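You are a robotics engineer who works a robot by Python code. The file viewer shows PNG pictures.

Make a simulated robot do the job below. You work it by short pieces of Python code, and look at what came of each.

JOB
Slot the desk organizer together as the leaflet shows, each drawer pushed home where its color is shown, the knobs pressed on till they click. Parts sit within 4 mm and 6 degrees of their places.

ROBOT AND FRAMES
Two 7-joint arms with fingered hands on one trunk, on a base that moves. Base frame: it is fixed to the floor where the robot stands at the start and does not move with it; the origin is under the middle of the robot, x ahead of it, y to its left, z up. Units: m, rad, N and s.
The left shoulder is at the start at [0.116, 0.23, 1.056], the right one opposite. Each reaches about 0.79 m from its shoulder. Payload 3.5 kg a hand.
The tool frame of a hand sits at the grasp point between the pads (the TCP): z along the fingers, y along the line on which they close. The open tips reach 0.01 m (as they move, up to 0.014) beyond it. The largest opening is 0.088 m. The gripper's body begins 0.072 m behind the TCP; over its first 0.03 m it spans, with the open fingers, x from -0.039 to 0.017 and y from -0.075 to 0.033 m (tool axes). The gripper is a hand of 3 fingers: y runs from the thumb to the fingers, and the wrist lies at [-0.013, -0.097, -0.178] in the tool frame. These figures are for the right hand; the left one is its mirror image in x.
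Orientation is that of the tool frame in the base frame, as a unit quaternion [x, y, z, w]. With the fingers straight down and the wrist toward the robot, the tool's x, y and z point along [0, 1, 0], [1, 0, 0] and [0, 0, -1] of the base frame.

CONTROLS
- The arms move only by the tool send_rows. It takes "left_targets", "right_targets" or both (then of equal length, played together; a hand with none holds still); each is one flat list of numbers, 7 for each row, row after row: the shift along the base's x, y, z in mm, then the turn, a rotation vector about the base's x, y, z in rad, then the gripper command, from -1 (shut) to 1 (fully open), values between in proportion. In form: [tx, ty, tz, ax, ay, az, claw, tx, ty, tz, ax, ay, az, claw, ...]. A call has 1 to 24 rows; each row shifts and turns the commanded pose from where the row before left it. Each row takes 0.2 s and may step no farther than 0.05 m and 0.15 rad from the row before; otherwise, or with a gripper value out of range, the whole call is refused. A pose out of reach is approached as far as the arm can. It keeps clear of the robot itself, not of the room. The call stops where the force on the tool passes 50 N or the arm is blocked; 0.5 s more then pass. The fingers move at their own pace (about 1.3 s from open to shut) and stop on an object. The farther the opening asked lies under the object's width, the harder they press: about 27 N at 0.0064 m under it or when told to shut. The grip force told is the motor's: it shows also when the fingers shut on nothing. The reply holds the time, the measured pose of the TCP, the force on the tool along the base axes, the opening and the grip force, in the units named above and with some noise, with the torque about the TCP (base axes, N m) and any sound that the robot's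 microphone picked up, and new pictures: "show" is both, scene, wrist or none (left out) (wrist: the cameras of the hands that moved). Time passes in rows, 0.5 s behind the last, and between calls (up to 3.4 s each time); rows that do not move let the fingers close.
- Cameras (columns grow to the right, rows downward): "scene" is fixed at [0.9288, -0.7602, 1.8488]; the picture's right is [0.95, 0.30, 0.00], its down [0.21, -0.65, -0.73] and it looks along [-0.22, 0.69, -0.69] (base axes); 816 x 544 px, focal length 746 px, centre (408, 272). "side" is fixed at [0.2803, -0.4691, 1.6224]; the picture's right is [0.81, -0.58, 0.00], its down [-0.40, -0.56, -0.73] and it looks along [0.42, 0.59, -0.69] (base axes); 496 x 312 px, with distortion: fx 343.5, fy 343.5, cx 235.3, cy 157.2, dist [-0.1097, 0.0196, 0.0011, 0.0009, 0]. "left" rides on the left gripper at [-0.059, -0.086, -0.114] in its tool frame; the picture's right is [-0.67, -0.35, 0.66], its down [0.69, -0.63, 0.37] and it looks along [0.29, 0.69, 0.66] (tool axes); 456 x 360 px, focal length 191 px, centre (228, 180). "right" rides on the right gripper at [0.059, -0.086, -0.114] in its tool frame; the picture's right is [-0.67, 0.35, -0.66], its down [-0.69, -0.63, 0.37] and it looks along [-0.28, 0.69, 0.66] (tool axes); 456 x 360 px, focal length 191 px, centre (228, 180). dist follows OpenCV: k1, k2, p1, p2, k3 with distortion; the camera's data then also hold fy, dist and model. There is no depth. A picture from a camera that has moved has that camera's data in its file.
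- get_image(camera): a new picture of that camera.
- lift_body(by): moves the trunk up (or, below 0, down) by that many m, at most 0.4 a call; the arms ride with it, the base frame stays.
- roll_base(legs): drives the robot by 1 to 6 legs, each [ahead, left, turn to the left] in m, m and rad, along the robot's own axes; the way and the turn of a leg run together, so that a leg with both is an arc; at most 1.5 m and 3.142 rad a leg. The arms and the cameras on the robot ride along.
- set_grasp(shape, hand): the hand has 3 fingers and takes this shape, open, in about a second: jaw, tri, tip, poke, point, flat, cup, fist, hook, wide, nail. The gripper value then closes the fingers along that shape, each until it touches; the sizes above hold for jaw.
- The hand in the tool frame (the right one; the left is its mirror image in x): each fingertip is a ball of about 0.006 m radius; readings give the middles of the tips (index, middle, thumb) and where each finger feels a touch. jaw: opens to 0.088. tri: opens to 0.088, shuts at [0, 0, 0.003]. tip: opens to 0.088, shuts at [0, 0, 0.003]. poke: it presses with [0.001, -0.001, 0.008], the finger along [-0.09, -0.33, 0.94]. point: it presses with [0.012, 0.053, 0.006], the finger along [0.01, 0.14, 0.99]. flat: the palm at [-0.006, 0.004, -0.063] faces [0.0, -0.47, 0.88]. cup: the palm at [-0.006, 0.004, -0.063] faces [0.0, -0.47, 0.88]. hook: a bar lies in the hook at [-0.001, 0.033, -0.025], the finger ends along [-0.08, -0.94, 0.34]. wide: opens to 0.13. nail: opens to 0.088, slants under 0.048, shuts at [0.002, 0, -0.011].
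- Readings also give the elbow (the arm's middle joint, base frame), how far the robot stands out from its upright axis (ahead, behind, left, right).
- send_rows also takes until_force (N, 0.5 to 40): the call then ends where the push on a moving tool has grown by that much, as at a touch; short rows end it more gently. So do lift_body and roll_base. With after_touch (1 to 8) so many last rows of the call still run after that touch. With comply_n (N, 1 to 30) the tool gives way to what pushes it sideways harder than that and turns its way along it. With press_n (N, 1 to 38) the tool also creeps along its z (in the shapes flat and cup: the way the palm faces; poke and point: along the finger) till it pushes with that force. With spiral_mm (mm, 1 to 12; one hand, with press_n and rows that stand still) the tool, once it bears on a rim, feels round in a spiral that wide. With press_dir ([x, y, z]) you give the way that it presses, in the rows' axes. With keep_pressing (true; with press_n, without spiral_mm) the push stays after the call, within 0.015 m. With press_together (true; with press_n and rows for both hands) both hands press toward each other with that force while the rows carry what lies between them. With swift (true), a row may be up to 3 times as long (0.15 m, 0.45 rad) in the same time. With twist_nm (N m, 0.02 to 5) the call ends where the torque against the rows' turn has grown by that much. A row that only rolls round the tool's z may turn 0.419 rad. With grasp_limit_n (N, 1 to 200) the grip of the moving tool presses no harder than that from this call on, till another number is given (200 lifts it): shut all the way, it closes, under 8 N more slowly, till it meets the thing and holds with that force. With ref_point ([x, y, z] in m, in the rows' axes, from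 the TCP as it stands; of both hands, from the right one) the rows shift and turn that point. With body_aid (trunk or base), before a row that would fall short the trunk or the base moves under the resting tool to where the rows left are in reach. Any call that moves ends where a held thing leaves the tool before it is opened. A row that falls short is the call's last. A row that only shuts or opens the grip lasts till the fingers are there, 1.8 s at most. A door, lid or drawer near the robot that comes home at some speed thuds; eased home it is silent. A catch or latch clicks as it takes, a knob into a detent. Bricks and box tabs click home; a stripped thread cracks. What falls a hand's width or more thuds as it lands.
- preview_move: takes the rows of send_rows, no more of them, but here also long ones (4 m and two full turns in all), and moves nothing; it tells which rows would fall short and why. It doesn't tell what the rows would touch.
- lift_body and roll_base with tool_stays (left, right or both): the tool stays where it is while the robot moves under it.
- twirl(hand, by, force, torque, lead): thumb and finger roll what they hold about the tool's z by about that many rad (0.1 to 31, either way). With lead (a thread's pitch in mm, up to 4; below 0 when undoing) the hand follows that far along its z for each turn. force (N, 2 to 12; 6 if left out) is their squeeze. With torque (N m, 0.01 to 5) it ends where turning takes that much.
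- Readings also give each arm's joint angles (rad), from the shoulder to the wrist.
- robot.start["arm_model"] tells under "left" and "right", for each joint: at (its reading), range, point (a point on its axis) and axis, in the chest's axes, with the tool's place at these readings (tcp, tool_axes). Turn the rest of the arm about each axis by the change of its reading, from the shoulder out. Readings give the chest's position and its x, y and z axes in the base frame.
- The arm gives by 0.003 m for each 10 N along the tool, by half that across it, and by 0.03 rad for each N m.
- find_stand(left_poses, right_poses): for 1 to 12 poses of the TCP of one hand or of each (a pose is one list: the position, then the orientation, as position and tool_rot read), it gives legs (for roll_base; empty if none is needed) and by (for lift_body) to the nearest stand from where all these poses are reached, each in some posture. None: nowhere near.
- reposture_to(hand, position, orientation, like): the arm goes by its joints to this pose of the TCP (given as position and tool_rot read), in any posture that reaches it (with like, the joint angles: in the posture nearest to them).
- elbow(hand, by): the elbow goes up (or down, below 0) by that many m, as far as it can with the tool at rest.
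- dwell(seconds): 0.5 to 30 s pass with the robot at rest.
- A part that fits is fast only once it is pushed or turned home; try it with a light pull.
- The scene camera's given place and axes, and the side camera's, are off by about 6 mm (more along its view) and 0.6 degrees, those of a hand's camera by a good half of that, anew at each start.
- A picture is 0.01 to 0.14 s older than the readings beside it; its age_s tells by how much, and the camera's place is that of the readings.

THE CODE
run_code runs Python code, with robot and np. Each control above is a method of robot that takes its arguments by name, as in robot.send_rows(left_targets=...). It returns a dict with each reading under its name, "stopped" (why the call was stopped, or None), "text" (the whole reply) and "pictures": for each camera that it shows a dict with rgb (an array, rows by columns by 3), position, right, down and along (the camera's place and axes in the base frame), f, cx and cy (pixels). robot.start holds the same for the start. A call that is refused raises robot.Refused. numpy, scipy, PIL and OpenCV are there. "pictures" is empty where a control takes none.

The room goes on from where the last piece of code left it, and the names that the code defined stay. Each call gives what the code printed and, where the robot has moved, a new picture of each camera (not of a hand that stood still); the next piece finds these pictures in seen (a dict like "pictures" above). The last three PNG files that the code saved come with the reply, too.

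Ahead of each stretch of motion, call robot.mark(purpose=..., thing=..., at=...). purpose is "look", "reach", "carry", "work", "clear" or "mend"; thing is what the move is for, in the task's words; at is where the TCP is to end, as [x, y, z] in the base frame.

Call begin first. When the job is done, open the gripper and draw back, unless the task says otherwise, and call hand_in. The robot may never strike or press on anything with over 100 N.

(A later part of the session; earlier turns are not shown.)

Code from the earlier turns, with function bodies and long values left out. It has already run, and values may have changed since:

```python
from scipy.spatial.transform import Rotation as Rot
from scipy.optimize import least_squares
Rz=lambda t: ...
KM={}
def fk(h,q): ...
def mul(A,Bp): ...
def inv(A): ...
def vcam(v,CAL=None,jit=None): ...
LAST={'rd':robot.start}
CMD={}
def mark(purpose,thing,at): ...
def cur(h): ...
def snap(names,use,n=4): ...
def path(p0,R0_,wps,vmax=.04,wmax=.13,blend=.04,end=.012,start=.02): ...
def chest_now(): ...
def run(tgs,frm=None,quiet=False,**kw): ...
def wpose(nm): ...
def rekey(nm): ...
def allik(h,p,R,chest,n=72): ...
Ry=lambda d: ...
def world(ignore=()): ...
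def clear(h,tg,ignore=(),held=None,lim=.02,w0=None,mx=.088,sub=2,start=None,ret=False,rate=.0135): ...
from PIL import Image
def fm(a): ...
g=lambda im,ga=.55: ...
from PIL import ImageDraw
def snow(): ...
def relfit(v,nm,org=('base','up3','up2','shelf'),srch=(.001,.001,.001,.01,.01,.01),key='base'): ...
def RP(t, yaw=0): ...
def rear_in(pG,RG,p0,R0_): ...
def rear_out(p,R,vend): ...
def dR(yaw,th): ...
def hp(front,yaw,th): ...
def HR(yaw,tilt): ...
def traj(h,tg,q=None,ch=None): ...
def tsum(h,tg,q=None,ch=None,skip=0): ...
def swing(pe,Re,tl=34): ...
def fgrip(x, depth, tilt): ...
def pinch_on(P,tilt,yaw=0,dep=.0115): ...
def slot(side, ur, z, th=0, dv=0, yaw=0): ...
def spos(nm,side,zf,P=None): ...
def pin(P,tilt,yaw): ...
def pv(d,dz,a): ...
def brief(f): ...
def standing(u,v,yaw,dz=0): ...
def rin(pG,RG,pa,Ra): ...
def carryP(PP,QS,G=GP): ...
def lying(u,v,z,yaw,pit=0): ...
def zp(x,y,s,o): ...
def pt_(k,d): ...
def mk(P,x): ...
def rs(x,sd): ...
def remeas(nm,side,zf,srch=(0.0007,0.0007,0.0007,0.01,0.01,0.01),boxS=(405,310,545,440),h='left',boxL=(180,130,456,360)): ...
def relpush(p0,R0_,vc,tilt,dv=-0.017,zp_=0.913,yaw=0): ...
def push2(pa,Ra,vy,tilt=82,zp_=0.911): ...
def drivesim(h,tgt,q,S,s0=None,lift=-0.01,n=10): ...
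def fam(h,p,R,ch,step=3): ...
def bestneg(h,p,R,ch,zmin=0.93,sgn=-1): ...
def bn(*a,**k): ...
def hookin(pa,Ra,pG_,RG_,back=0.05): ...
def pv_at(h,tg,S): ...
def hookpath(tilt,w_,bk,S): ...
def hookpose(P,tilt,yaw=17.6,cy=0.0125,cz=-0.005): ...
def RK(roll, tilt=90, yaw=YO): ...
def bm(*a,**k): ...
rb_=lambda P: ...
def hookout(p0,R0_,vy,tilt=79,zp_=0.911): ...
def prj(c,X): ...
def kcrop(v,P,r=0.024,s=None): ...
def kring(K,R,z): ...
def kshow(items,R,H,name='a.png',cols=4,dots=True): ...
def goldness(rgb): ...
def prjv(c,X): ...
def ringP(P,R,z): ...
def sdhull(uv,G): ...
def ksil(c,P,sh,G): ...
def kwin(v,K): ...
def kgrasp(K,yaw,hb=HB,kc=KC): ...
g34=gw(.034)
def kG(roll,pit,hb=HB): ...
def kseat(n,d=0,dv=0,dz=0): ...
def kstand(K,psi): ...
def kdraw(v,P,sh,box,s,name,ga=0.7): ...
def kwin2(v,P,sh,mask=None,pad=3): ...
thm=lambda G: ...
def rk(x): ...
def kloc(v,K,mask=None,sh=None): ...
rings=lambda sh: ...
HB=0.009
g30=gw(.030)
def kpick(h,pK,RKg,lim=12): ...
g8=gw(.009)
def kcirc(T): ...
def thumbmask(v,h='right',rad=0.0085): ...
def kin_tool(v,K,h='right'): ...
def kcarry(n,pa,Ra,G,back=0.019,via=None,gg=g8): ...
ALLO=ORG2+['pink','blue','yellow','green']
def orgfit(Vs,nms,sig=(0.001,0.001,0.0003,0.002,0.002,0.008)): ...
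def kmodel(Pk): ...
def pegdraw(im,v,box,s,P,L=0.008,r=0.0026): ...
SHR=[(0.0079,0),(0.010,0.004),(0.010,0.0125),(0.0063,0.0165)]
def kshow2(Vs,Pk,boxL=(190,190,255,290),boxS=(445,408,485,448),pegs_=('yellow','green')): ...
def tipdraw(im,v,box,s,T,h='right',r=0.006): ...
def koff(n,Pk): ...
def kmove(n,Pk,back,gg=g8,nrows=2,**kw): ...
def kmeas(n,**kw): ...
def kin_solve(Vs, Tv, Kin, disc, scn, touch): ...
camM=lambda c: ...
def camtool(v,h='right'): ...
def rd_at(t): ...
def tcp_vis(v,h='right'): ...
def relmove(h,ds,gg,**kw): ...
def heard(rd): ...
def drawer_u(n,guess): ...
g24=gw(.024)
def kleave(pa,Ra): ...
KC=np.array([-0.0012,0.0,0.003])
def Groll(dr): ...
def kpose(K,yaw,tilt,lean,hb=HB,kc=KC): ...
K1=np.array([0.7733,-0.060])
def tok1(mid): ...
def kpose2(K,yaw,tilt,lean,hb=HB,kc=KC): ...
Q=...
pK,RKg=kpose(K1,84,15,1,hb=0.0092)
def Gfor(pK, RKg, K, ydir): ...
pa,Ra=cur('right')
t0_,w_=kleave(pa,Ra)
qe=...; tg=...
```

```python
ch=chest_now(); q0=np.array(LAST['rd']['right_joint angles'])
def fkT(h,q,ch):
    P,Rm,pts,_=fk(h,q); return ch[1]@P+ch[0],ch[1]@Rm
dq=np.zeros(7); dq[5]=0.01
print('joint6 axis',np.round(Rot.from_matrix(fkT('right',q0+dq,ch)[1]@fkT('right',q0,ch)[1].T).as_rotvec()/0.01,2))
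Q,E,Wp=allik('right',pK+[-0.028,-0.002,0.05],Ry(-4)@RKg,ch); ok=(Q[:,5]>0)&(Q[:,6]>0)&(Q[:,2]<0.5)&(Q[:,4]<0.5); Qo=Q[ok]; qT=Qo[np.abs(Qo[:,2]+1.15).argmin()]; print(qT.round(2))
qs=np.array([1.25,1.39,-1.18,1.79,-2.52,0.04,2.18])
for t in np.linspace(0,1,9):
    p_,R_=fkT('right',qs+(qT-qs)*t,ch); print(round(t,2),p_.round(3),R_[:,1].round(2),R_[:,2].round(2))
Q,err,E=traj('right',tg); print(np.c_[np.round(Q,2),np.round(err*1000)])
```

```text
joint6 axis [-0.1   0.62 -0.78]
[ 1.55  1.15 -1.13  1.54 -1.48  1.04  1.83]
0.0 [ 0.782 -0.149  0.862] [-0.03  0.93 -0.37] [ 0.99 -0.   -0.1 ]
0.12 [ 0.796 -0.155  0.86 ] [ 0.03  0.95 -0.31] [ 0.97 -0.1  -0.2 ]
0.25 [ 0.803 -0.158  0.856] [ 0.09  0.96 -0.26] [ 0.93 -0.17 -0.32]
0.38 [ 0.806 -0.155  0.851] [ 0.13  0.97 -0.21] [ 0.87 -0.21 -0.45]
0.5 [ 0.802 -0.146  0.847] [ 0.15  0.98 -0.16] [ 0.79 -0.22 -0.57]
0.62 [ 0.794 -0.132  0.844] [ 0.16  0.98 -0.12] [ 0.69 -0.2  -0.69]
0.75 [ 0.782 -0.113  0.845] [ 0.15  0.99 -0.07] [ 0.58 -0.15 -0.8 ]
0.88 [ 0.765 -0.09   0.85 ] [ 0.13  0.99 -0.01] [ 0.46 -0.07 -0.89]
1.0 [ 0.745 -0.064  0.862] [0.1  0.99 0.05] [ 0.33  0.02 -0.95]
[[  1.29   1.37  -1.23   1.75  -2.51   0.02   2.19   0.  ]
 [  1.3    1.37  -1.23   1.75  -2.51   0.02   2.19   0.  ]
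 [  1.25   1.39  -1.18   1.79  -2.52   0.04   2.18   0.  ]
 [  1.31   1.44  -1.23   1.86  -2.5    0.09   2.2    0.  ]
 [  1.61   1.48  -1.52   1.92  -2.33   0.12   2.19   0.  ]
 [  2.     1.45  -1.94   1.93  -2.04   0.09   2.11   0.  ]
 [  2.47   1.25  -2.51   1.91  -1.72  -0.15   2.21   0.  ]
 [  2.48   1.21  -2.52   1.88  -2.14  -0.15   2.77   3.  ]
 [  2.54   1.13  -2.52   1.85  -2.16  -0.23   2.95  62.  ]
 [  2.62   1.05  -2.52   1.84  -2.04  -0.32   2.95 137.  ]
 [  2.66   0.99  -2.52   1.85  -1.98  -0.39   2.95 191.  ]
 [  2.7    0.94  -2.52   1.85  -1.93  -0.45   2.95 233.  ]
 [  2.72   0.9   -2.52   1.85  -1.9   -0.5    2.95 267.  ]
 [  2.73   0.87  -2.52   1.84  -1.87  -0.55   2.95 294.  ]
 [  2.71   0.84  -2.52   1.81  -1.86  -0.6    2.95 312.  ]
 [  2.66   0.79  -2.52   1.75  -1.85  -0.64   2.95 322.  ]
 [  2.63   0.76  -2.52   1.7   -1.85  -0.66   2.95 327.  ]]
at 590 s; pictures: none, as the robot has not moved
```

```python
Rj=lambda t: fkT('right',qs+(qT-qs)*t,ch)[1]
w2=[(pa+[-0.018,0,0.001],Ra,g24),(pa+[-0.032,0.006,0.008],Rj(0.1),g24),(pa+[-0.048,0.024,0.018],Rj(0.3),g30),(np.array([0.738,-0.095,0.885]),Rj(0.65),g30),(pK+[-0.028,-0.003,0.05],Ry(-4)@RKg,g30),(pK+[-0.007,-0.002,0.024],RKg,g30)]
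tg=t0_+path(t0_[-1][0],Ra,w2,vmax=0.045,wmax=0.12,blend=0.015,start=0.01,end=0.012)
print(len(tg)); clear('right',tg); s,qe=tsum('right',tg); print(s); print(pv_at('right',tg[:24],snow()))
Q,err,E=traj('right',tg); print(np.c_[np.round(Q,2),np.round(err*1000),np.round([t[0] for t in tg],3)])
for n in ('green','pink'):
  for a in (-45,-35,-22):
    G1=Gfor(pK,RKg,K1,(np.cos(np.radians(a)),np.sin(np.radians(a))))
    pP_,RP_=mul(kseat(n,-0.019),G1); pe,Re=mul(kseat(n,-0.002),G1)
    t2=path(pK,RKg,[(pK+[-0.004,0,0.02],RKg,g8),(pK+[-0.035,-0.004,0.055],Ry(-6)@RKg,g8),(pP_+[-0.045,0.05,0.0],Ry(30)@RP_,g8),(pP_+[-0.012,0.012,0.0],Ry(5)@RP_,g8),(pP_,RP_,g8)],vmax=0.04,wmax=0.11,blend=0.025,start=0.01,end=0.006)+[(pe,Re,g8)]
    print(n,a,len(t2),np.round(Re[:,2],2)); clear('right',t2,ignore=('k1',),w0=0.015,rate=0,start=(pK,RKg)); print(tsum('right',t2,qe)[0])
```

```text
17
right clear: base 1.0(idx@0), blue 2.9(thumb@1), k1 9.7(idx@16), rails 12.3(cam@0), shelf 13.8(thumb@1)
margin 0.31 (q5@4) min|q6| 0.02 maxstep 0.16 err 0.1 elz 1.01 end [1.5, 1.0, -1.1, 1.4, -1.5, 1.2, 1.7]
ok
[[ 1.29   1.37  -1.23   1.75  -2.51   0.02   2.19   0.     0.793 -0.151  0.862]
 [ 1.3    1.37  -1.23   1.75  -2.51   0.02   2.19   0.     0.793 -0.151  0.863]
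 [ 1.25   1.39  -1.17   1.79  -2.52   0.04   2.18   0.     0.783 -0.151  0.863]
 [ 1.18   1.41  -1.08   1.86  -2.54   0.12   2.18   0.     0.77  -0.149  0.866]
 [ 1.14   1.42  -1.01   1.93  -2.55   0.27   2.21   0.     0.76  -0.144  0.871]
 [ 1.17   1.41  -0.98   1.98  -2.54   0.42   2.26   0.     0.752 -0.135  0.876]
 [ 1.21   1.4   -0.97   2.02  -2.51   0.55   2.29   0.     0.745 -0.127  0.88 ]
 [ 1.28   1.39  -1.01   2.01  -2.39   0.63   2.28   0.     0.743 -0.119  0.882]
 [ 1.35   1.37  -1.03   1.98  -2.27   0.7    2.25   0.     0.741 -0.11   0.883]
 [ 1.4    1.35  -1.04   1.95  -2.16   0.78   2.23   0.     0.739 -0.102  0.884]
 [ 1.44   1.32  -1.05   1.9   -2.04   0.84   2.2    0.     0.738 -0.094  0.884]
 [ 1.47   1.28  -1.05   1.82  -1.88   0.89   2.1    0.     0.74  -0.086  0.881]
 [ 1.49   1.24  -1.05   1.73  -1.74   0.95   2.     0.     0.741 -0.078  0.878]
 [ 1.5    1.19  -1.05   1.63  -1.62   1.03   1.91   0.     0.742 -0.07   0.875]
 [ 1.51   1.14  -1.05   1.54  -1.55   1.1    1.84   0.     0.745 -0.064  0.87 ]
 [ 1.52   1.07  -1.07   1.43  -1.53   1.15   1.77   0.     0.757 -0.062  0.856]
 [ 1.53   1.04  -1.08   1.36  -1.52   1.17   1.73   0.     0.764 -0.062  0.846]]
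green -45 22 [0.97 0.2  0.15]
right clear: shelf 3.3(idx@21), green 4.5(idx@21), top 5.3(thumb@21), table 6.6(idx@0), yellow 12.1(idx@21), leaf 12.2(mid@0), base 12.4(thumb@0), lfoot 18.2(idx@0)
margin 0.76 (q4@11) min|q6| 0.56 maxstep 0.16 err 0.1 elz 0.97 end [0.9, 1.4, -0.5, 1.5, -1.0, 0.6, -0.3]
green -35 21 [0.97 0.17 0.18]
right clear: shelf 4.3(idx@20), green 4.5(idx@20), table 6.6(idx@0), top 8.8(thumb@20), leaf 12.2(mid@0), base 12.4(thumb@0), yellow 13.2(idx@20), lfoot 18.2(idx@0)
margin 0.73 (q4@10) min|q6| 0.58 maxstep 0.19 err 0.2 elz 0.94 end [0.8, 1.3, -0.4, 1.5, -0.9, 0.7, -0.4]
green -22 20 [0.97 0.13 0.22]
right clear: bbox 2.1(wrist@19), green 4.5(idx@19), shelf 6.1(idx@19), table 6.5(idx@0), leaf 12.2(mid@0), base 12.4(thumb@0), top 12.6(wrist@0), yellow 15.1(idx@19), lfoot 18.2(idx@0)
margin 0.70 (q4@9) min|q6| 0.58 maxstep 0.22 err 0.2 elz 0.90 end [0.7, 1.1, -0.2, 1.4, -0.9, 0.7, -0.3]
pink -45 22 [0.97 0.2  0.15]
right clear: shelf 3.6(idx@21), pink 3.7(idx@21), top 5.5(thumb@21), table 6.6(idx@0), leaf 12.2(mid@0), base 12.4(thumb@0), blue 12.4(idx@21), lfoot 18.2(idx@0)
margin 0.59 (q4@15) min|q6| 0.23 maxstep 0.16 err 0.2 elz 0.99 end [1.1, 1.4, -0.8, 1.8, -1.4, 0.3, 0.4]
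pink -35 21 [0.97 0.17 0.18]
right clear: pink 3.7(idx@20), shelf 4.5(idx@20), table 6.6(idx@0), top 9.0(thumb@20), leaf 12.2(mid@0), base 12.4(thumb@0), blue 13.4(idx@20), lfoot 18.2(idx@0)
margin 0.58 (q4@13) min|q6| 0.24 maxstep 0.21 err 0.1 elz 0.95 end [0.9, 1.2, -0.6, 1.7, -1.3, 0.3, 0.2]
pink -22 20 [0.97 0.13 0.22]
right clear: pink 3.7(idx@19), shelf 6.3(idx@19), table 6.5(idx@0), leaf 12.2(mid@0), base 12.4(thumb@0), top 12.6(wrist@0), blue 15.3(idx@19), lfoot 18.2(idx@0)
margin 0.54 (q4@12) min|q6| 0.21 maxstep 0.31 err 0.2 elz 0.89 end [0.8, 1.0, -0.3, 1.7, -1.2, 0.4, 0.1]
at 590 s; pictures: scene, side
```

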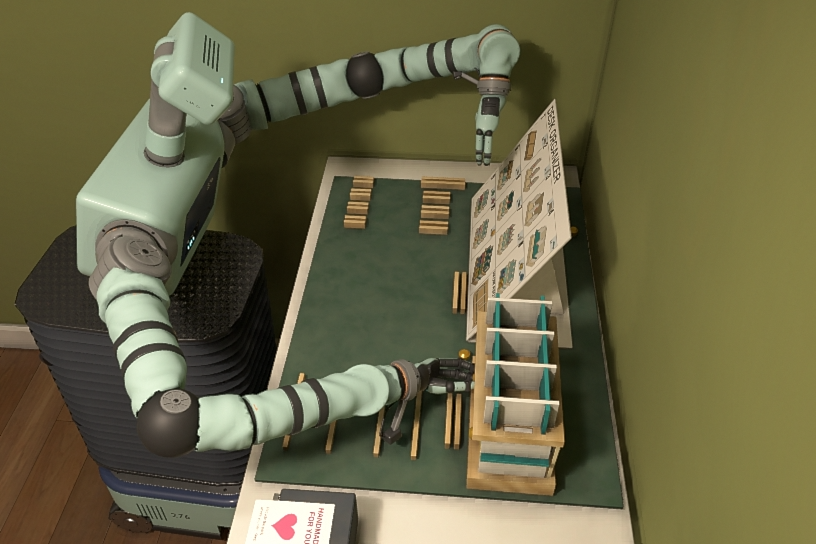

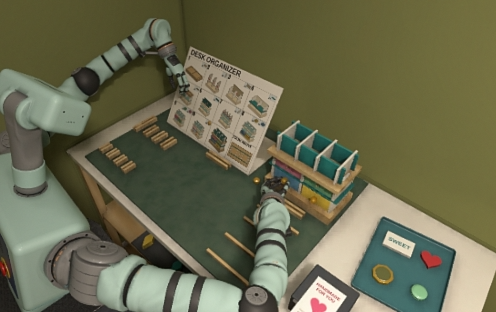

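```python
mark('clear','blue drawer knob',tg[4][0])
rd=run({'right':tg[:5]},quiet=True); print(rd['stopped'],rd['right_ft_force'],heard(rd),rd['right_joint angles'])
assert not rd['stopped']
mark('reach','knob for the pink drawer',pK)
rd=run({'right':tg[5:]})
```

```text
None [-1.2, -0.5, -0.2] [] [1.075, 1.403, -0.911, 1.946, -2.489, 0.318, 2.103]
right p [ 0.7657 -0.0639  0.8474] y [0.106 0.993 0.049] z [ 0.264  0.02  -0.964] F [-1.3 -0.2  1. ] M [0.03 0.03 0.  ] w 0.0314 gf 0.1
   q [ 1.46  1.03 -0.96  1.39 -1.62  1.23  1.75] el [ 0.463 -0.302  0.999] tips [[0.0048, 0.021, 0.0033], [-0.0087, 0.0202, 0.0033], [0.0002, -0.0221, 0.0013]]
  > right joints allow a turn about the tool's z of: [0.698, -6.283]
   err mm [ 1.3 -2.   0.9] deg [ 0.26 -0.31 -0.31]
at 596 s; pictures: scene, right, side
```

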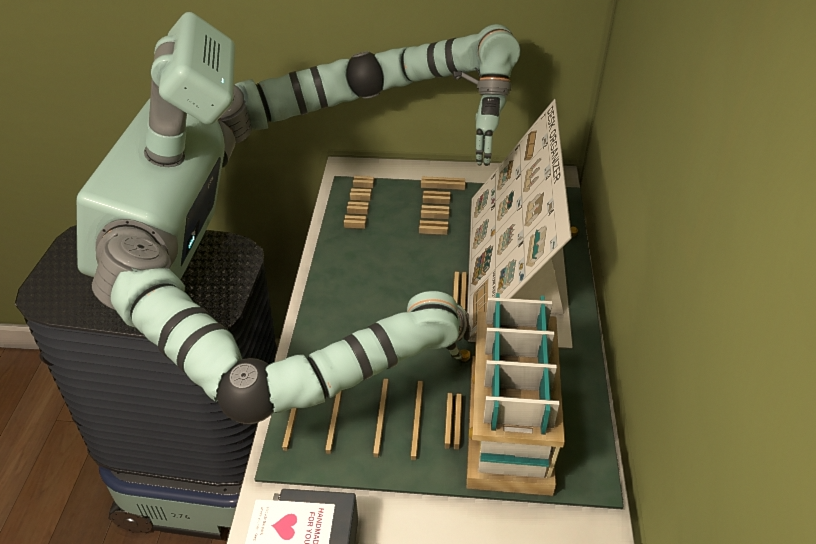

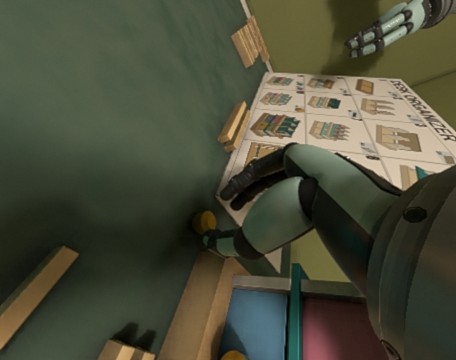

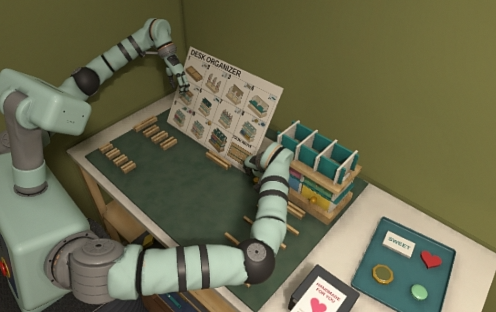

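```python
for k_ in ALLO: rekey(k_)
Vs=snap(['right','scene'],ALLO,n=8); V=Vs[0]
Tv=tcp_vis(V); print('vis-cmd',np.round((Tv[0]-CMD['right'][0])*1000,1), 'cur-cmd',np.round((cur('right')[0]-CMD['right'][0])*1000,1))
K=kloc(V,K1,thumbmask(V)); print(K, np.round((K-K1)*1000,1))
print('knob in tool (vis)',np.round(Tv[1].T@(np.array([*K,0.8107+HB])-Tv[0])*1000,1))
_=kdraw(V,(np.array([*K,0.8107]),np.eye(3)),SHR,(180,195,240,255),14,'a.png',ga=0.5)
Wd=world(); P_,B_=Wd['leaf']; print(P_[0],B_)
c=vcam(V); box=(180,120,320,300); s=6
im=Image.fromarray(np.clip(g(V['cam']['rgb'],0.6),0,255).astype('uint8')).crop(box).resize(((box[2]-box[0])*s,(box[3]-box[1])*s),Image.BICUBIC); d_=ImageDraw.Draw(im)
import itertools
for nm,col in (('leaf','red'),('base','cyan'),('lfoot','yellow')):
    P_,B_=Wd[nm]
    for b in B_[:1] if nm!='base' else B_:
        lo,hi=b
        for axx in range(3):
            for cc in itertools.product((0,1),repeat=2):
                o_=[i for i in range(3) if i!=axx]; pts=np.zeros((80,3)); pts[:,axx]=np.linspace(lo[axx],hi[axx],80)
                for i,k_ in zip(o_,cc): pts[:,i]=b[k_][i]
                for u_,w_ in prjv(c,pts@P_[1].T+P_[0]): x,y=(u_+.5-box[0])*s,(w_+.5-box[1])*s; d_.ellipse([x-1,y-1,x+1,y+1],fill=col) if nm!='base' else None
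im.save('b.png')
```

```text
vis-cmd [ 1.1 -2.2  0.1] cur-cmd [ 1.3 -2.   0.9]
[ 0.7749 -0.0596] [1.6 0.4]
knob in tool (vis) [-1.6  4.2 28.5]
[0.8535 0.187  0.941 ] [[[-0.0015 -0.21   -0.1515]
  [ 0.0015  0.21    0.1515]]]
at 596 s; pictures: a.png, b.png
```

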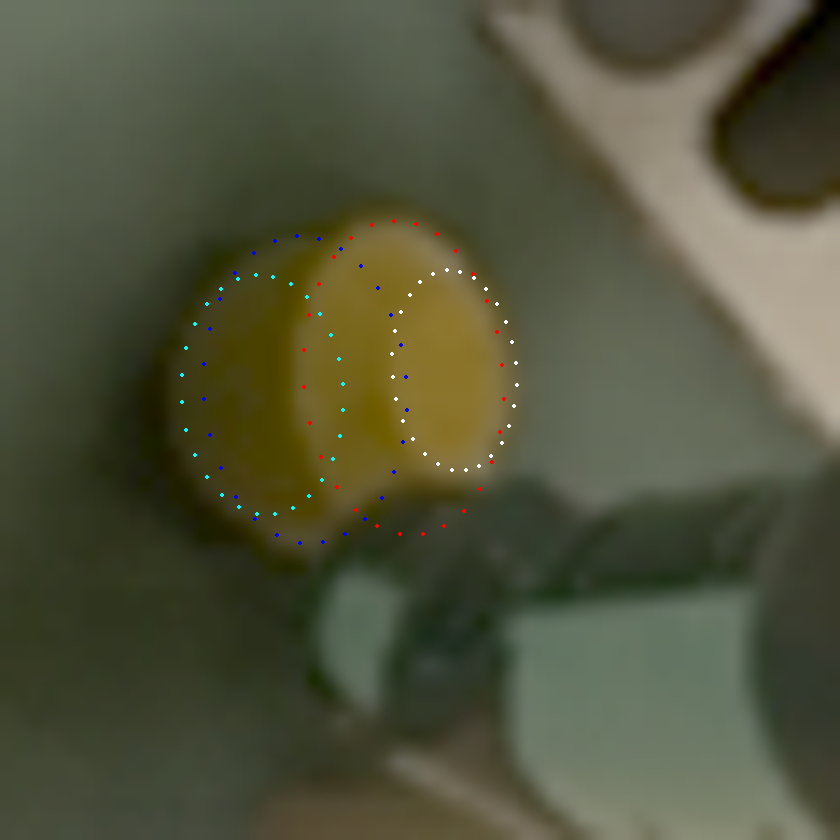

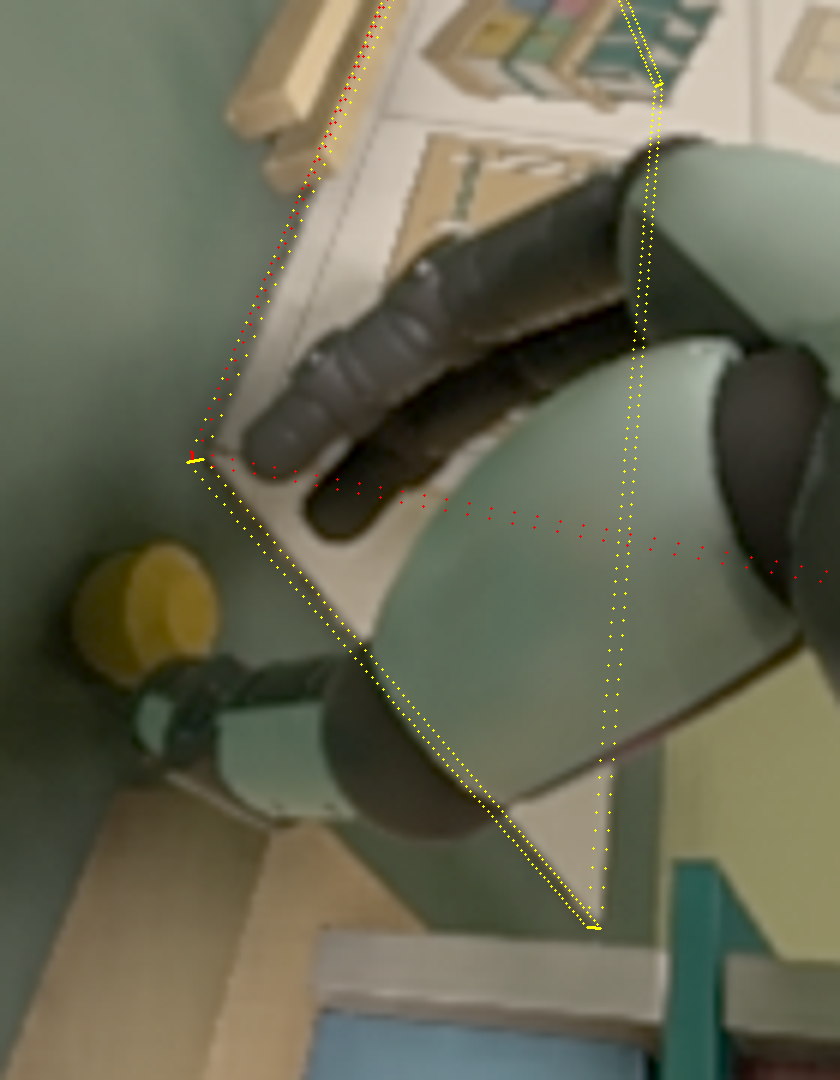

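```python
K=np.array([0.7745,-0.0597])
kc=KC+[0,0.0005,0]
d=np.array([*K,0.8107+0.0092])-(Tv[0]+Tv[1]@kc); d[2]+=0.0006; print(np.round(d*1000,1))
ds=[d*[0.35,0.6,0.35],d*[0.75,0.95,0.72],d*[0.95,1,0.93],d]
clear('right',[(Tv[0]+x,Tv[1],g30) for x in ds],ignore=('k1',),start=Tv)
mark('reach','knob for the pink drawer',cur('right')[0]+d)
rd=relmove('right',ds,g30,quiet=True,until_force=6) if False else relmove('right',ds,g30,quiet=True); print(rd['stopped'],rd['right_ft_force'],rd.get('right_touch'))
V2=snap(['right'],ALLO,n=6)[0]; K2=kloc(V2,K,thumbmask(V2)); Tv=tcp_vis(V2)
print(K2,'knob in tool (vis)',np.round(Tv[1].T@(np.array([*K2,0.8107+0.0092])-Tv[0])*1000,1),'first K',np.round(Tv[1].T@(np.array([*K,0.8107+0.0092])-Tv[0])*1000,1), 'cur',np.round(Tv[1].T@(np.array([*K,0.8107+0.0092])-cur('right')[0])*1000,1))
_=kdraw(V2,(np.array([*K2,0.8107]),np.eye(3)),SHR,(195,185,255,245),14,'b.png',ga=0.5)
```

```text
[  7.1   4.  -23.5]
right clear: table 1.9(thumb@3), leaf 5.1(mid@3), base 9.3(thumb@3), lfoot 9.7(idx@3), top 11.3(wrist@3)
None [-1.8, -1.7, 1.2] [None, [-0.0109, 0.0367, -0.003], None]
[ 0.7741 -0.0597] knob in tool (vis) [-1.5 -0.6  4.3] first K [-1.9 -0.5  4.4] cur [-1.6 -0.9  3.5]
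at 597 s; pictures: scene, right, side, b.png
```

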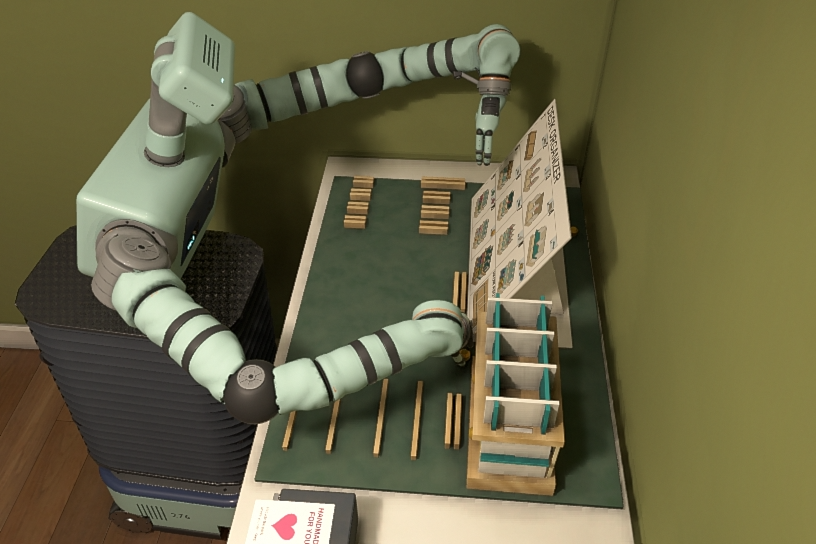

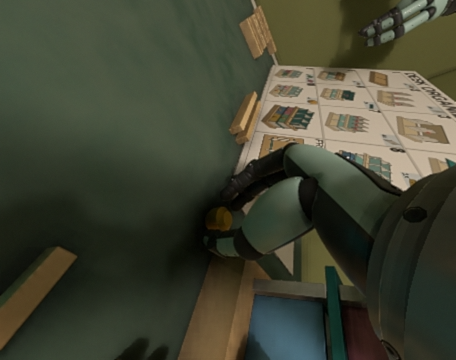

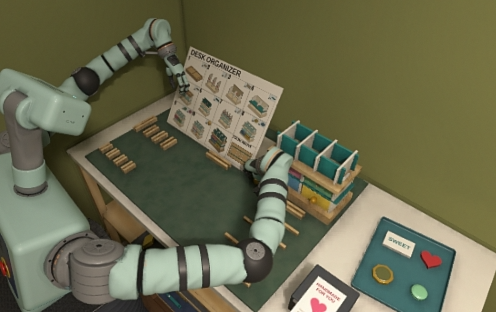

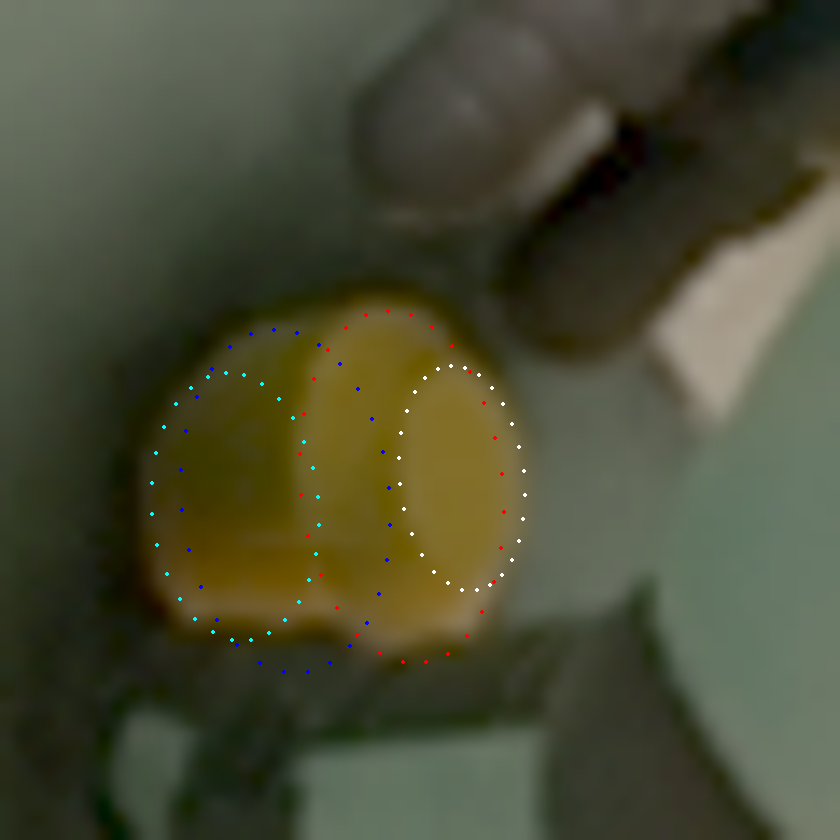

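```python
p,R=cur('right'); d=R@np.array([0,-0.0009,0.0006])
rd=run({'right':[(p+d,R,g24)]+[(p+d,R,g8)]*5},grasp_limit_n=8)
print(kcirc(rd['right_touch']) if all(t is not None for t in rd['right_touch']) else rd.get('right_touch'))
V3=snap(['right'],ALLO,n=6)[0]; Tv=tcp_vis(V3); K3=kloc(V3,K2,thumbmask(V3))
print(K3,'knob in tool (vis)',np.round(Tv[1].T@(np.array([*K3,0.8107+HB])-Tv[0])*1000,1))
_=kdraw(V3,(np.array([*K3,0.8107]),np.eye(3)),SHR,(195,185,255,245),14,'b.png',ga=0.5)
```

```text
right p [ 0.7724 -0.0587  0.8225] y [0.106 0.993 0.049] z [ 0.264  0.02  -0.964] F [-0.4 -0.6  1.5] M [0.   0.02 0.02] w 0.0148 gf 8.2
   q [ 1.44  0.98 -0.97  1.34 -1.62  1.19  1.73] el [ 0.467 -0.292  0.985] tips [[0.0046, 0.0117, 0.004], [-0.0106, 0.0126, 0.0028], [0.0, -0.014, 0.0019]]
  > left_mean force: [0.16, -0.01, 0.09]
  > right_mean force: [0.02, 0.08, 0.21]
  > right_touch: [[0.004, 0.0098, 0.0041], [-0.0076, 0.0091, 0.0018], [0.0009, -0.0101, 0.0033]]
  > right joints allow a turn about the tool's z of: [0.698, -6.283]
   err mm [0.2 0.8 0.2] deg [ 0.02  0.   -0.11]
(array([-0.0013,  0.0004]), np.float64(0.010745655456719603), np.float64(0.0030666666666666668))
[ 0.7766 -0.0544] knob in tool (vis) [-3.1  5.   4.8]
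at 599 s; pictures: scene, right, side, b.png
```

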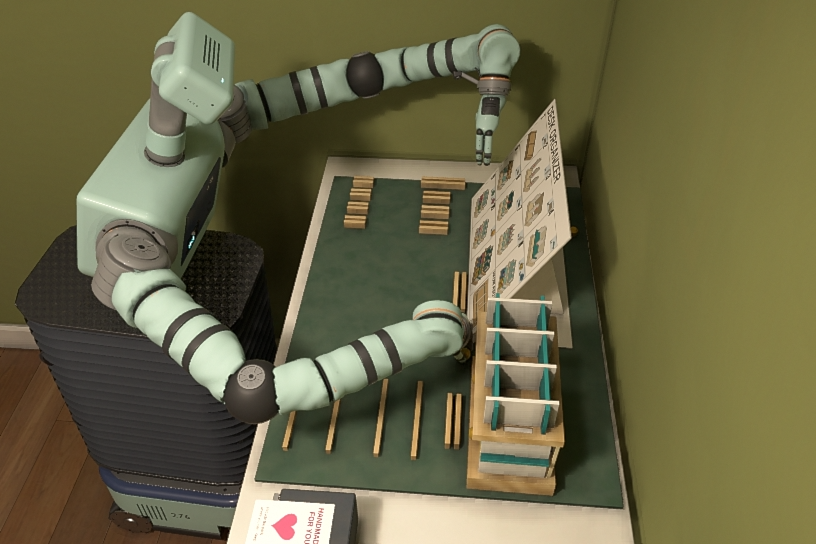

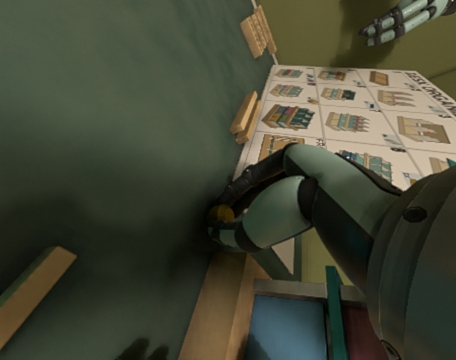

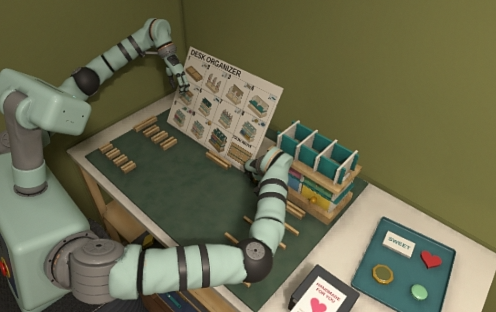

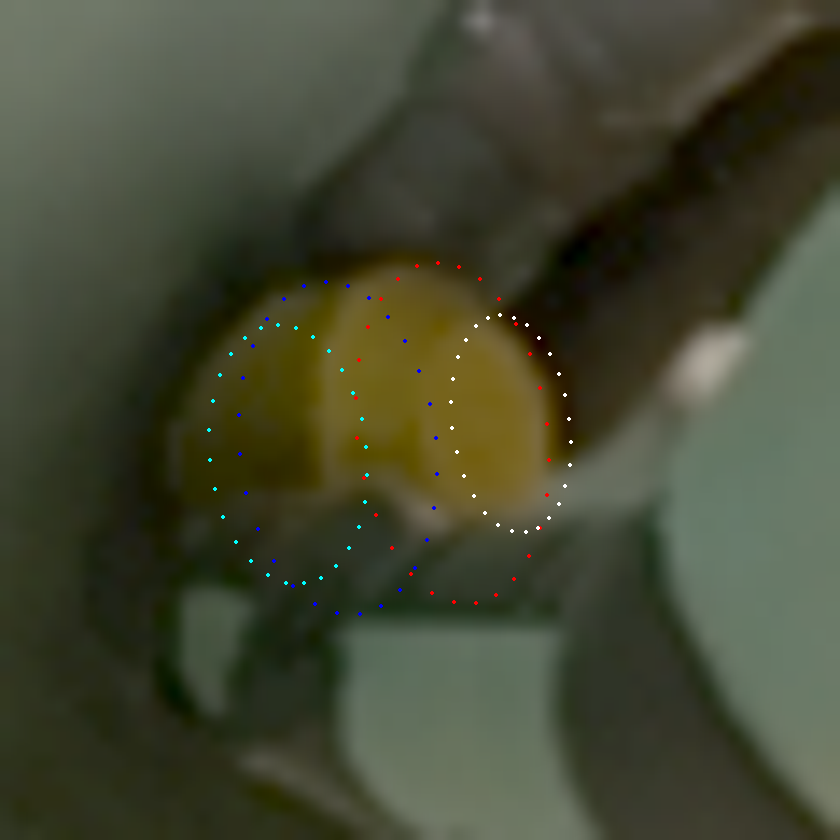

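```python
c=vcam(V3)
K3=least_squares(lambda K_: prjv(c,[np.array([*K_,0.8107+0.0165])])[0]-np.array([229.3,214.5]),K2,x_scale=0.001).x
print(K3,np.round(Tv[1].T@(np.array([*K3,0.8107+HB])-Tv[0])*1000,1))
pa,Ra=cur('right')
a=-36
G1=Gfor(Tv[0],Tv[1],K3,(np.cos(np.radians(a)),np.sin(np.radians(a))))
Kin=inv(G1); 
# centre it between what the camera and the touches tell
cc=Kin[0]-Kin[1][:,0]*0.009; print(np.round(cc*1000,1))
Kin=(Kin[0]+np.r_[0.6*(np.array([-0.0016,0.0005])-cc[:2]),0],Kin[1]); G1=inv(Kin); print(np.round(Kin[0]*1000,1),np.round(Kin[1][:,0],3))
n='pink'
pP_,RP_=mul(kseat(n,-0.019),G1); pe,Re=mul(kseat(n,-0.002),G1)
for mid in ([(pP_+[-0.04,0.045,-0.012],Ry(32)@RP_,g8)],[(pP_+[-0.04,0.045,-0.005],Rz(-0.15)@Ry(32)@RP_,g8)]):
    tg=path(pa,Ra,[(pa+[-0.005,-0.001,0.018],Ra,g8),(pa+[-0.028,-0.010,0.05],Ry(-8)@Ra,g8)]+mid+[(pP_+[-0.012,0.010,0.0],Ry(5)@RP_,g8),(pP_,RP_,g8)],vmax=0.04,wmax=0.12,blend=0.025,start=0.008,end=0.006)
    print(len(tg)); clear('right',tg+[(pe,Re,g8)],ignore=('k1',),w0=0.015,rate=0); print(tsum('right',tg+[(pe,Re,g8)])[0]); print(pv_at('right',tg[:24],snow()))
```

```text
[ 0.7743 -0.0558] [-1.1  3.3  4.1]
[-1.1  3.3  4.1]
[ 0.9  1.2 12.8] [ 0.259 -0.049  0.965]
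19
right clear: pink 4.5(thumb@19), shelf 5.4(idx@19), table 5.5(thumb@0), top 8.3(thumb@19), leaf 10.6(mid@0), base 11.9(thumb@0), blue 14.3(idx@19), lfoot 16.5(idx@0)
margin 0.61 (q4@13) min|q6| 0.33 maxstep 0.17 err 0.1 elz 0.94 end [0.9, 1.2, -0.5, 1.7, -1.4, 0.4, 0.3]
ok
19
right clear: pink 4.5(thumb@19), shelf 5.4(idx@19), table 5.4(thumb@0), top 8.3(thumb@19), leaf 10.6(mid@0), base 11.9(thumb@0), blue 14.3(idx@19), lfoot 16.4(idx@0)
margin 0.54 (q4@12) min|q6| 0.26 maxstep 0.28 err 0.1 elz 0.95 end [0.9, 1.2, -0.6, 1.7, -1.3, 0.3, 0.2]
ok
at 599 s; pictures: scene, side
```

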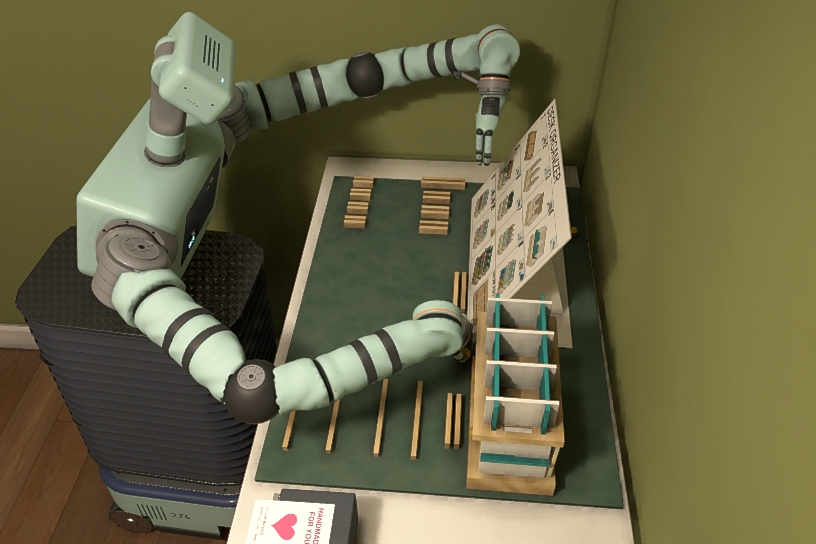

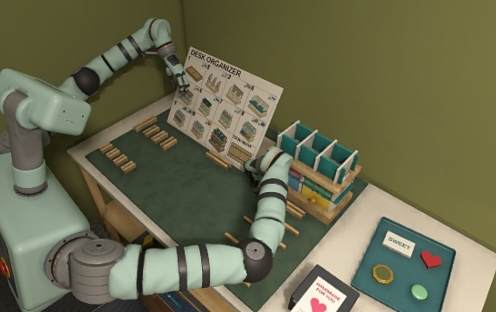

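```python
mid=[(pP_+[-0.04,0.045,-0.012],Ry(32)@RP_,g8)]
tg=path(pa,Ra,[(pa+[-0.005,-0.001,0.018],Ra,g8),(pa+[-0.028,-0.010,0.05],Ry(-8)@Ra,g8)]+mid+[(pP_+[-0.012,0.010,0.0],Ry(5)@RP_,g8),(pP_,RP_,g8)],vmax=0.04,wmax=0.12,blend=0.025,start=0.008,end=0.006)
mark('carry','knob to the pink drawer',tg[-1][0])
rd=run({'right':tg})
print(kcirc(rd['right_touch']))
Vs,Tv,Pk=kmeas('pink',boxL=(185,185,255,260),boxS=(445,330,495,380),pegs_=('blue','pink'))
```

```text
right p [ 0.7744 -0.1519  0.9179] y [-0.039  0.811 -0.583] z [0.967 0.177 0.182] F [ 0.   0.1 -1. ] M [ 0.02 -0.01  0.  ] w 0.0149 gf 8.2
   q [ 0.82  1.28 -0.51  1.82 -1.4   0.34  0.35] el [ 0.341 -0.383  0.948] tips [[0.0042, 0.0114, 0.0034], [-0.0087, 0.0131, 0.0024], [-0.0003, -0.012, 0.0013]]
  > right_touch: [[0.0043, 0.0084, 0.0039], [-0.0064, 0.0091, 0.0027], [-0.0013, -0.0091, 0.0024]]
  > right joints allow a turn about the tool's z of: [3.142, 0.0]
   err mm [-0.5 -0.8  2. ] deg [ 0.21  0.07 -0.06]
(array([-0.0016,  0.0006]), np.float64(0.009739915431018572), np.float64(0.0029999999999999996))
views: [('right', 293, 0.23), ('scene', 288, 0.19)]
pink#567 [ 0.8066 -0.1486  0.9168] rv [ 0.   0.  -0.6] moved [ 0.1 -0.   0.   0.   0.   0. ] sd [0.5 0.5 0.2 0.1 0.1 0.2]
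jit [-0.1  0.4 -0.6  0.5 -0.1  0.3]
knob rel peg [-19.9  -1.3   3. ] axis [ 1.    -0.003 -0.002] vis-cmd [-0.8 -1.2  3.1]
at 604 s; pictures: scene, right, side, a.png, b.png
```

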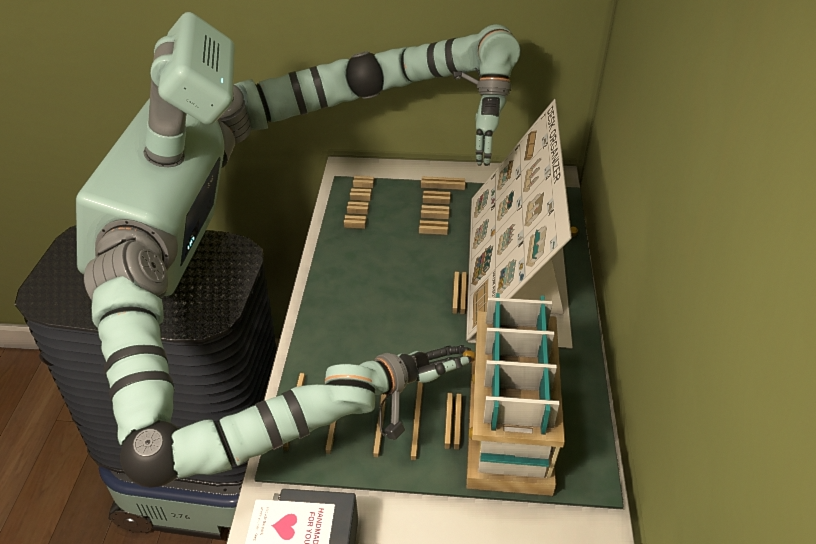

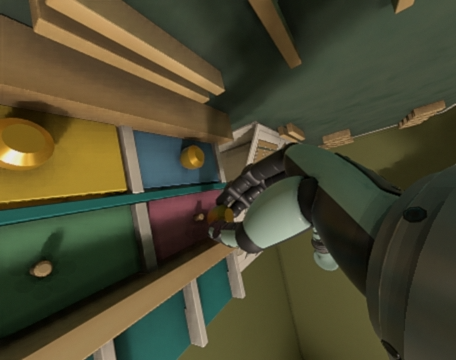

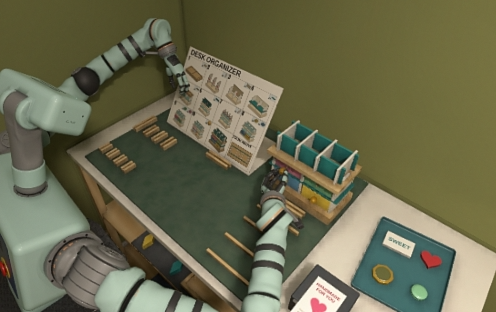

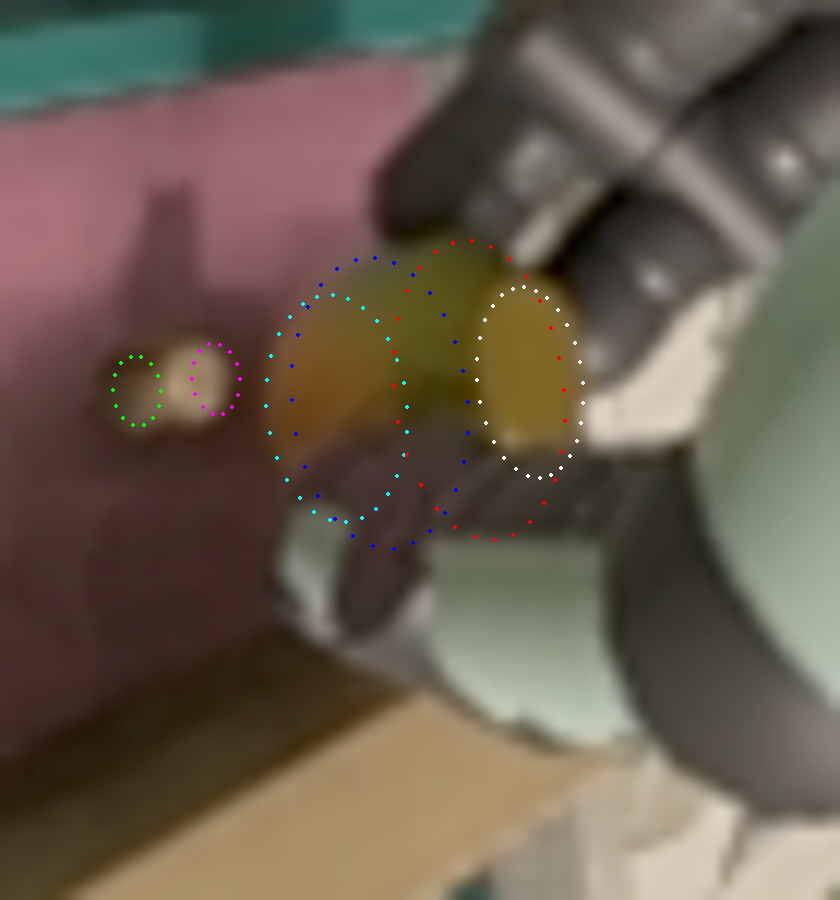

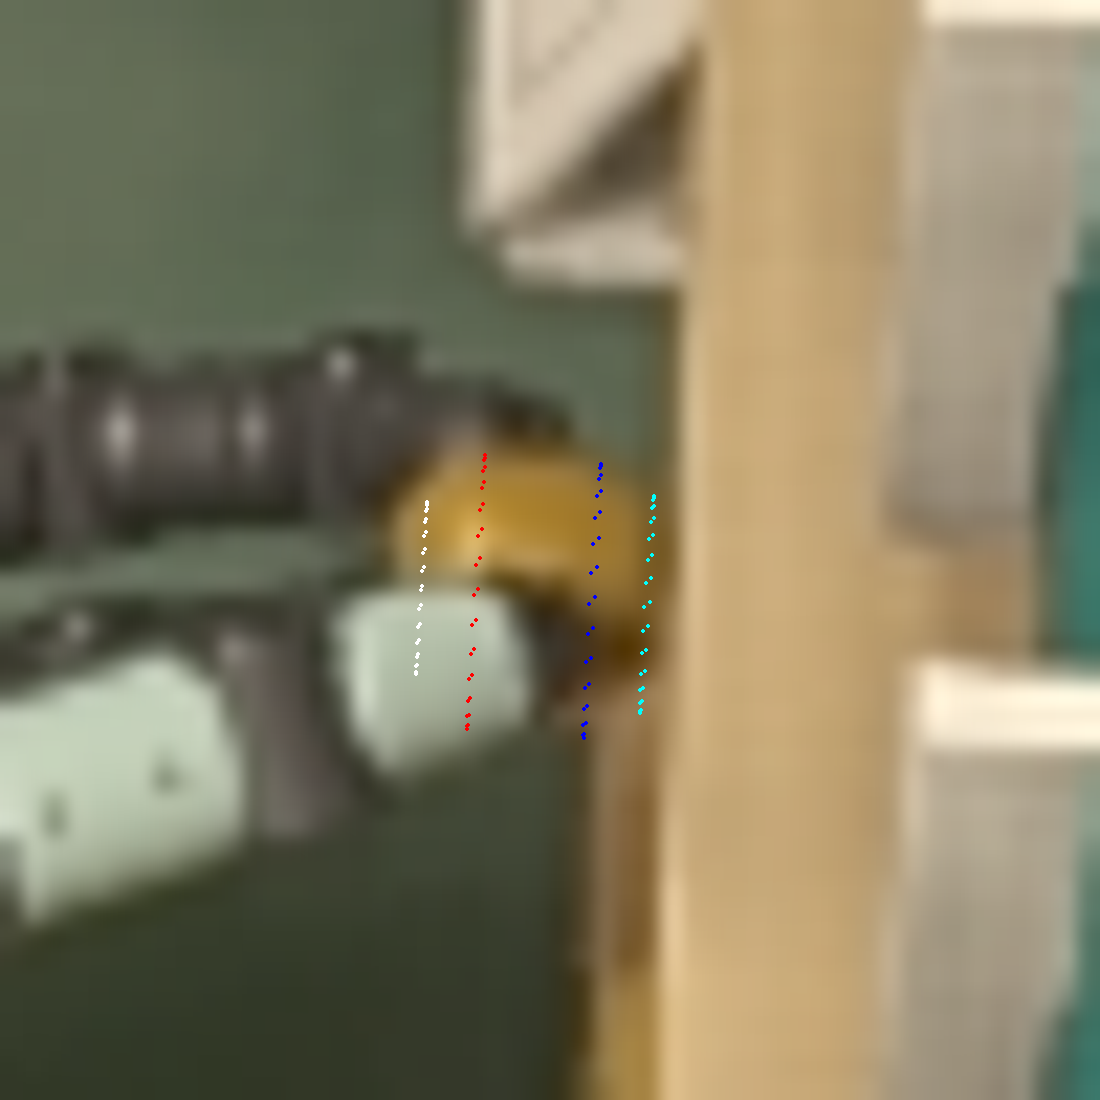

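```python
cS_=vcam(Vs[1]); m_=prjv(cS_,[Pk[0]-Pk[1][:,0]*0.0165,Pk[0]-Pk[1][:,0]*0.009]); print(m_)
Kin=kin_solve(Vs,Tv,Kin,np.array([228.9,215.5]),(462.9,m_[1][1]-0.35),np.array([-0.0015,0.0005]))
Pk=mul(Tv,Kin); o=koff('pink',Pk); print(np.round(Kin[0]*1000,1),np.round(o*1000,1))
d=wpose('pink')[1]@(np.array([-0.0125,-0.0004,0])-o); print(np.round(d*1000,1))
mark('work','knob onto the pink drawer',pe)
rd=relmove('right',[d*0.6,d],g8)
print(kcirc(rd['right_touch']))
Vs,Tv,Pk=kmeas('pink',boxL=(185,185,255,260),boxS=(445,330,495,380),pegs_=('blue','pink'))
```

```text
[[463.6557 356.2275]
 [468.3132 356.5692]]
dx [ 0.3  0.1 -0.6] res [ 0.6  0.8  0.9  1.4  0.4  1.5 -0.3]
[ 1.2  1.3 12.3] [-20.4  -1.4   2.7]
[ 7.9  0.9 -2.7]
right p [ 0.7812 -0.1514  0.9154] y [-0.039  0.811 -0.583] z [0.967 0.177 0.182] F [ 0.5 -0.1  0. ] M [-0.02 -0.01  0.  ] w 0.0137 gf 7.9
   q [ 0.84  1.25 -0.52  1.78 -1.4   0.35  0.33] el [ 0.348 -0.377  0.945] tips [[0.0042, 0.0114, 0.0034], [-0.0085, 0.012, 0.0034], [0.0008, -0.0133, 0.002]]
  > right_touch: [[0.0041, 0.0077, 0.0042], [-0.006, 0.0095, 0.0036], [-0.0001, -0.0102, 0.0034]]
  > right joints allow a turn about the tool's z of: [3.142, -0.175]
   err mm [-1.1 -0.4  0.2] deg [0. 0. 0.]
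(array([-0.0025, -0.0002]), np.float64(0.010297332700581857), np.float64(0.0037333333333333333))
views: [('right', 226, 0.23), ('scene', 288, 0.19)]
pink#577 [ 0.8066 -0.1486  0.9169] rv [ 0.   0.  -0.6] moved [ 0.  -0.   0.1 -0.  -0.   0. ] sd [0.5 0.5 0.2 0.1 0.1 0.2]
jit [-0.1  0.2 -0.2  0.9 -0.7 -0.7]
knob rel peg [-13.9  -0.5  -1. ] axis [ 1.    -0.003 -0.002] vis-cmd [-1.7 -0.5  0.1]
at 605 s; pictures: scene, right, side, a.png, b.png
```

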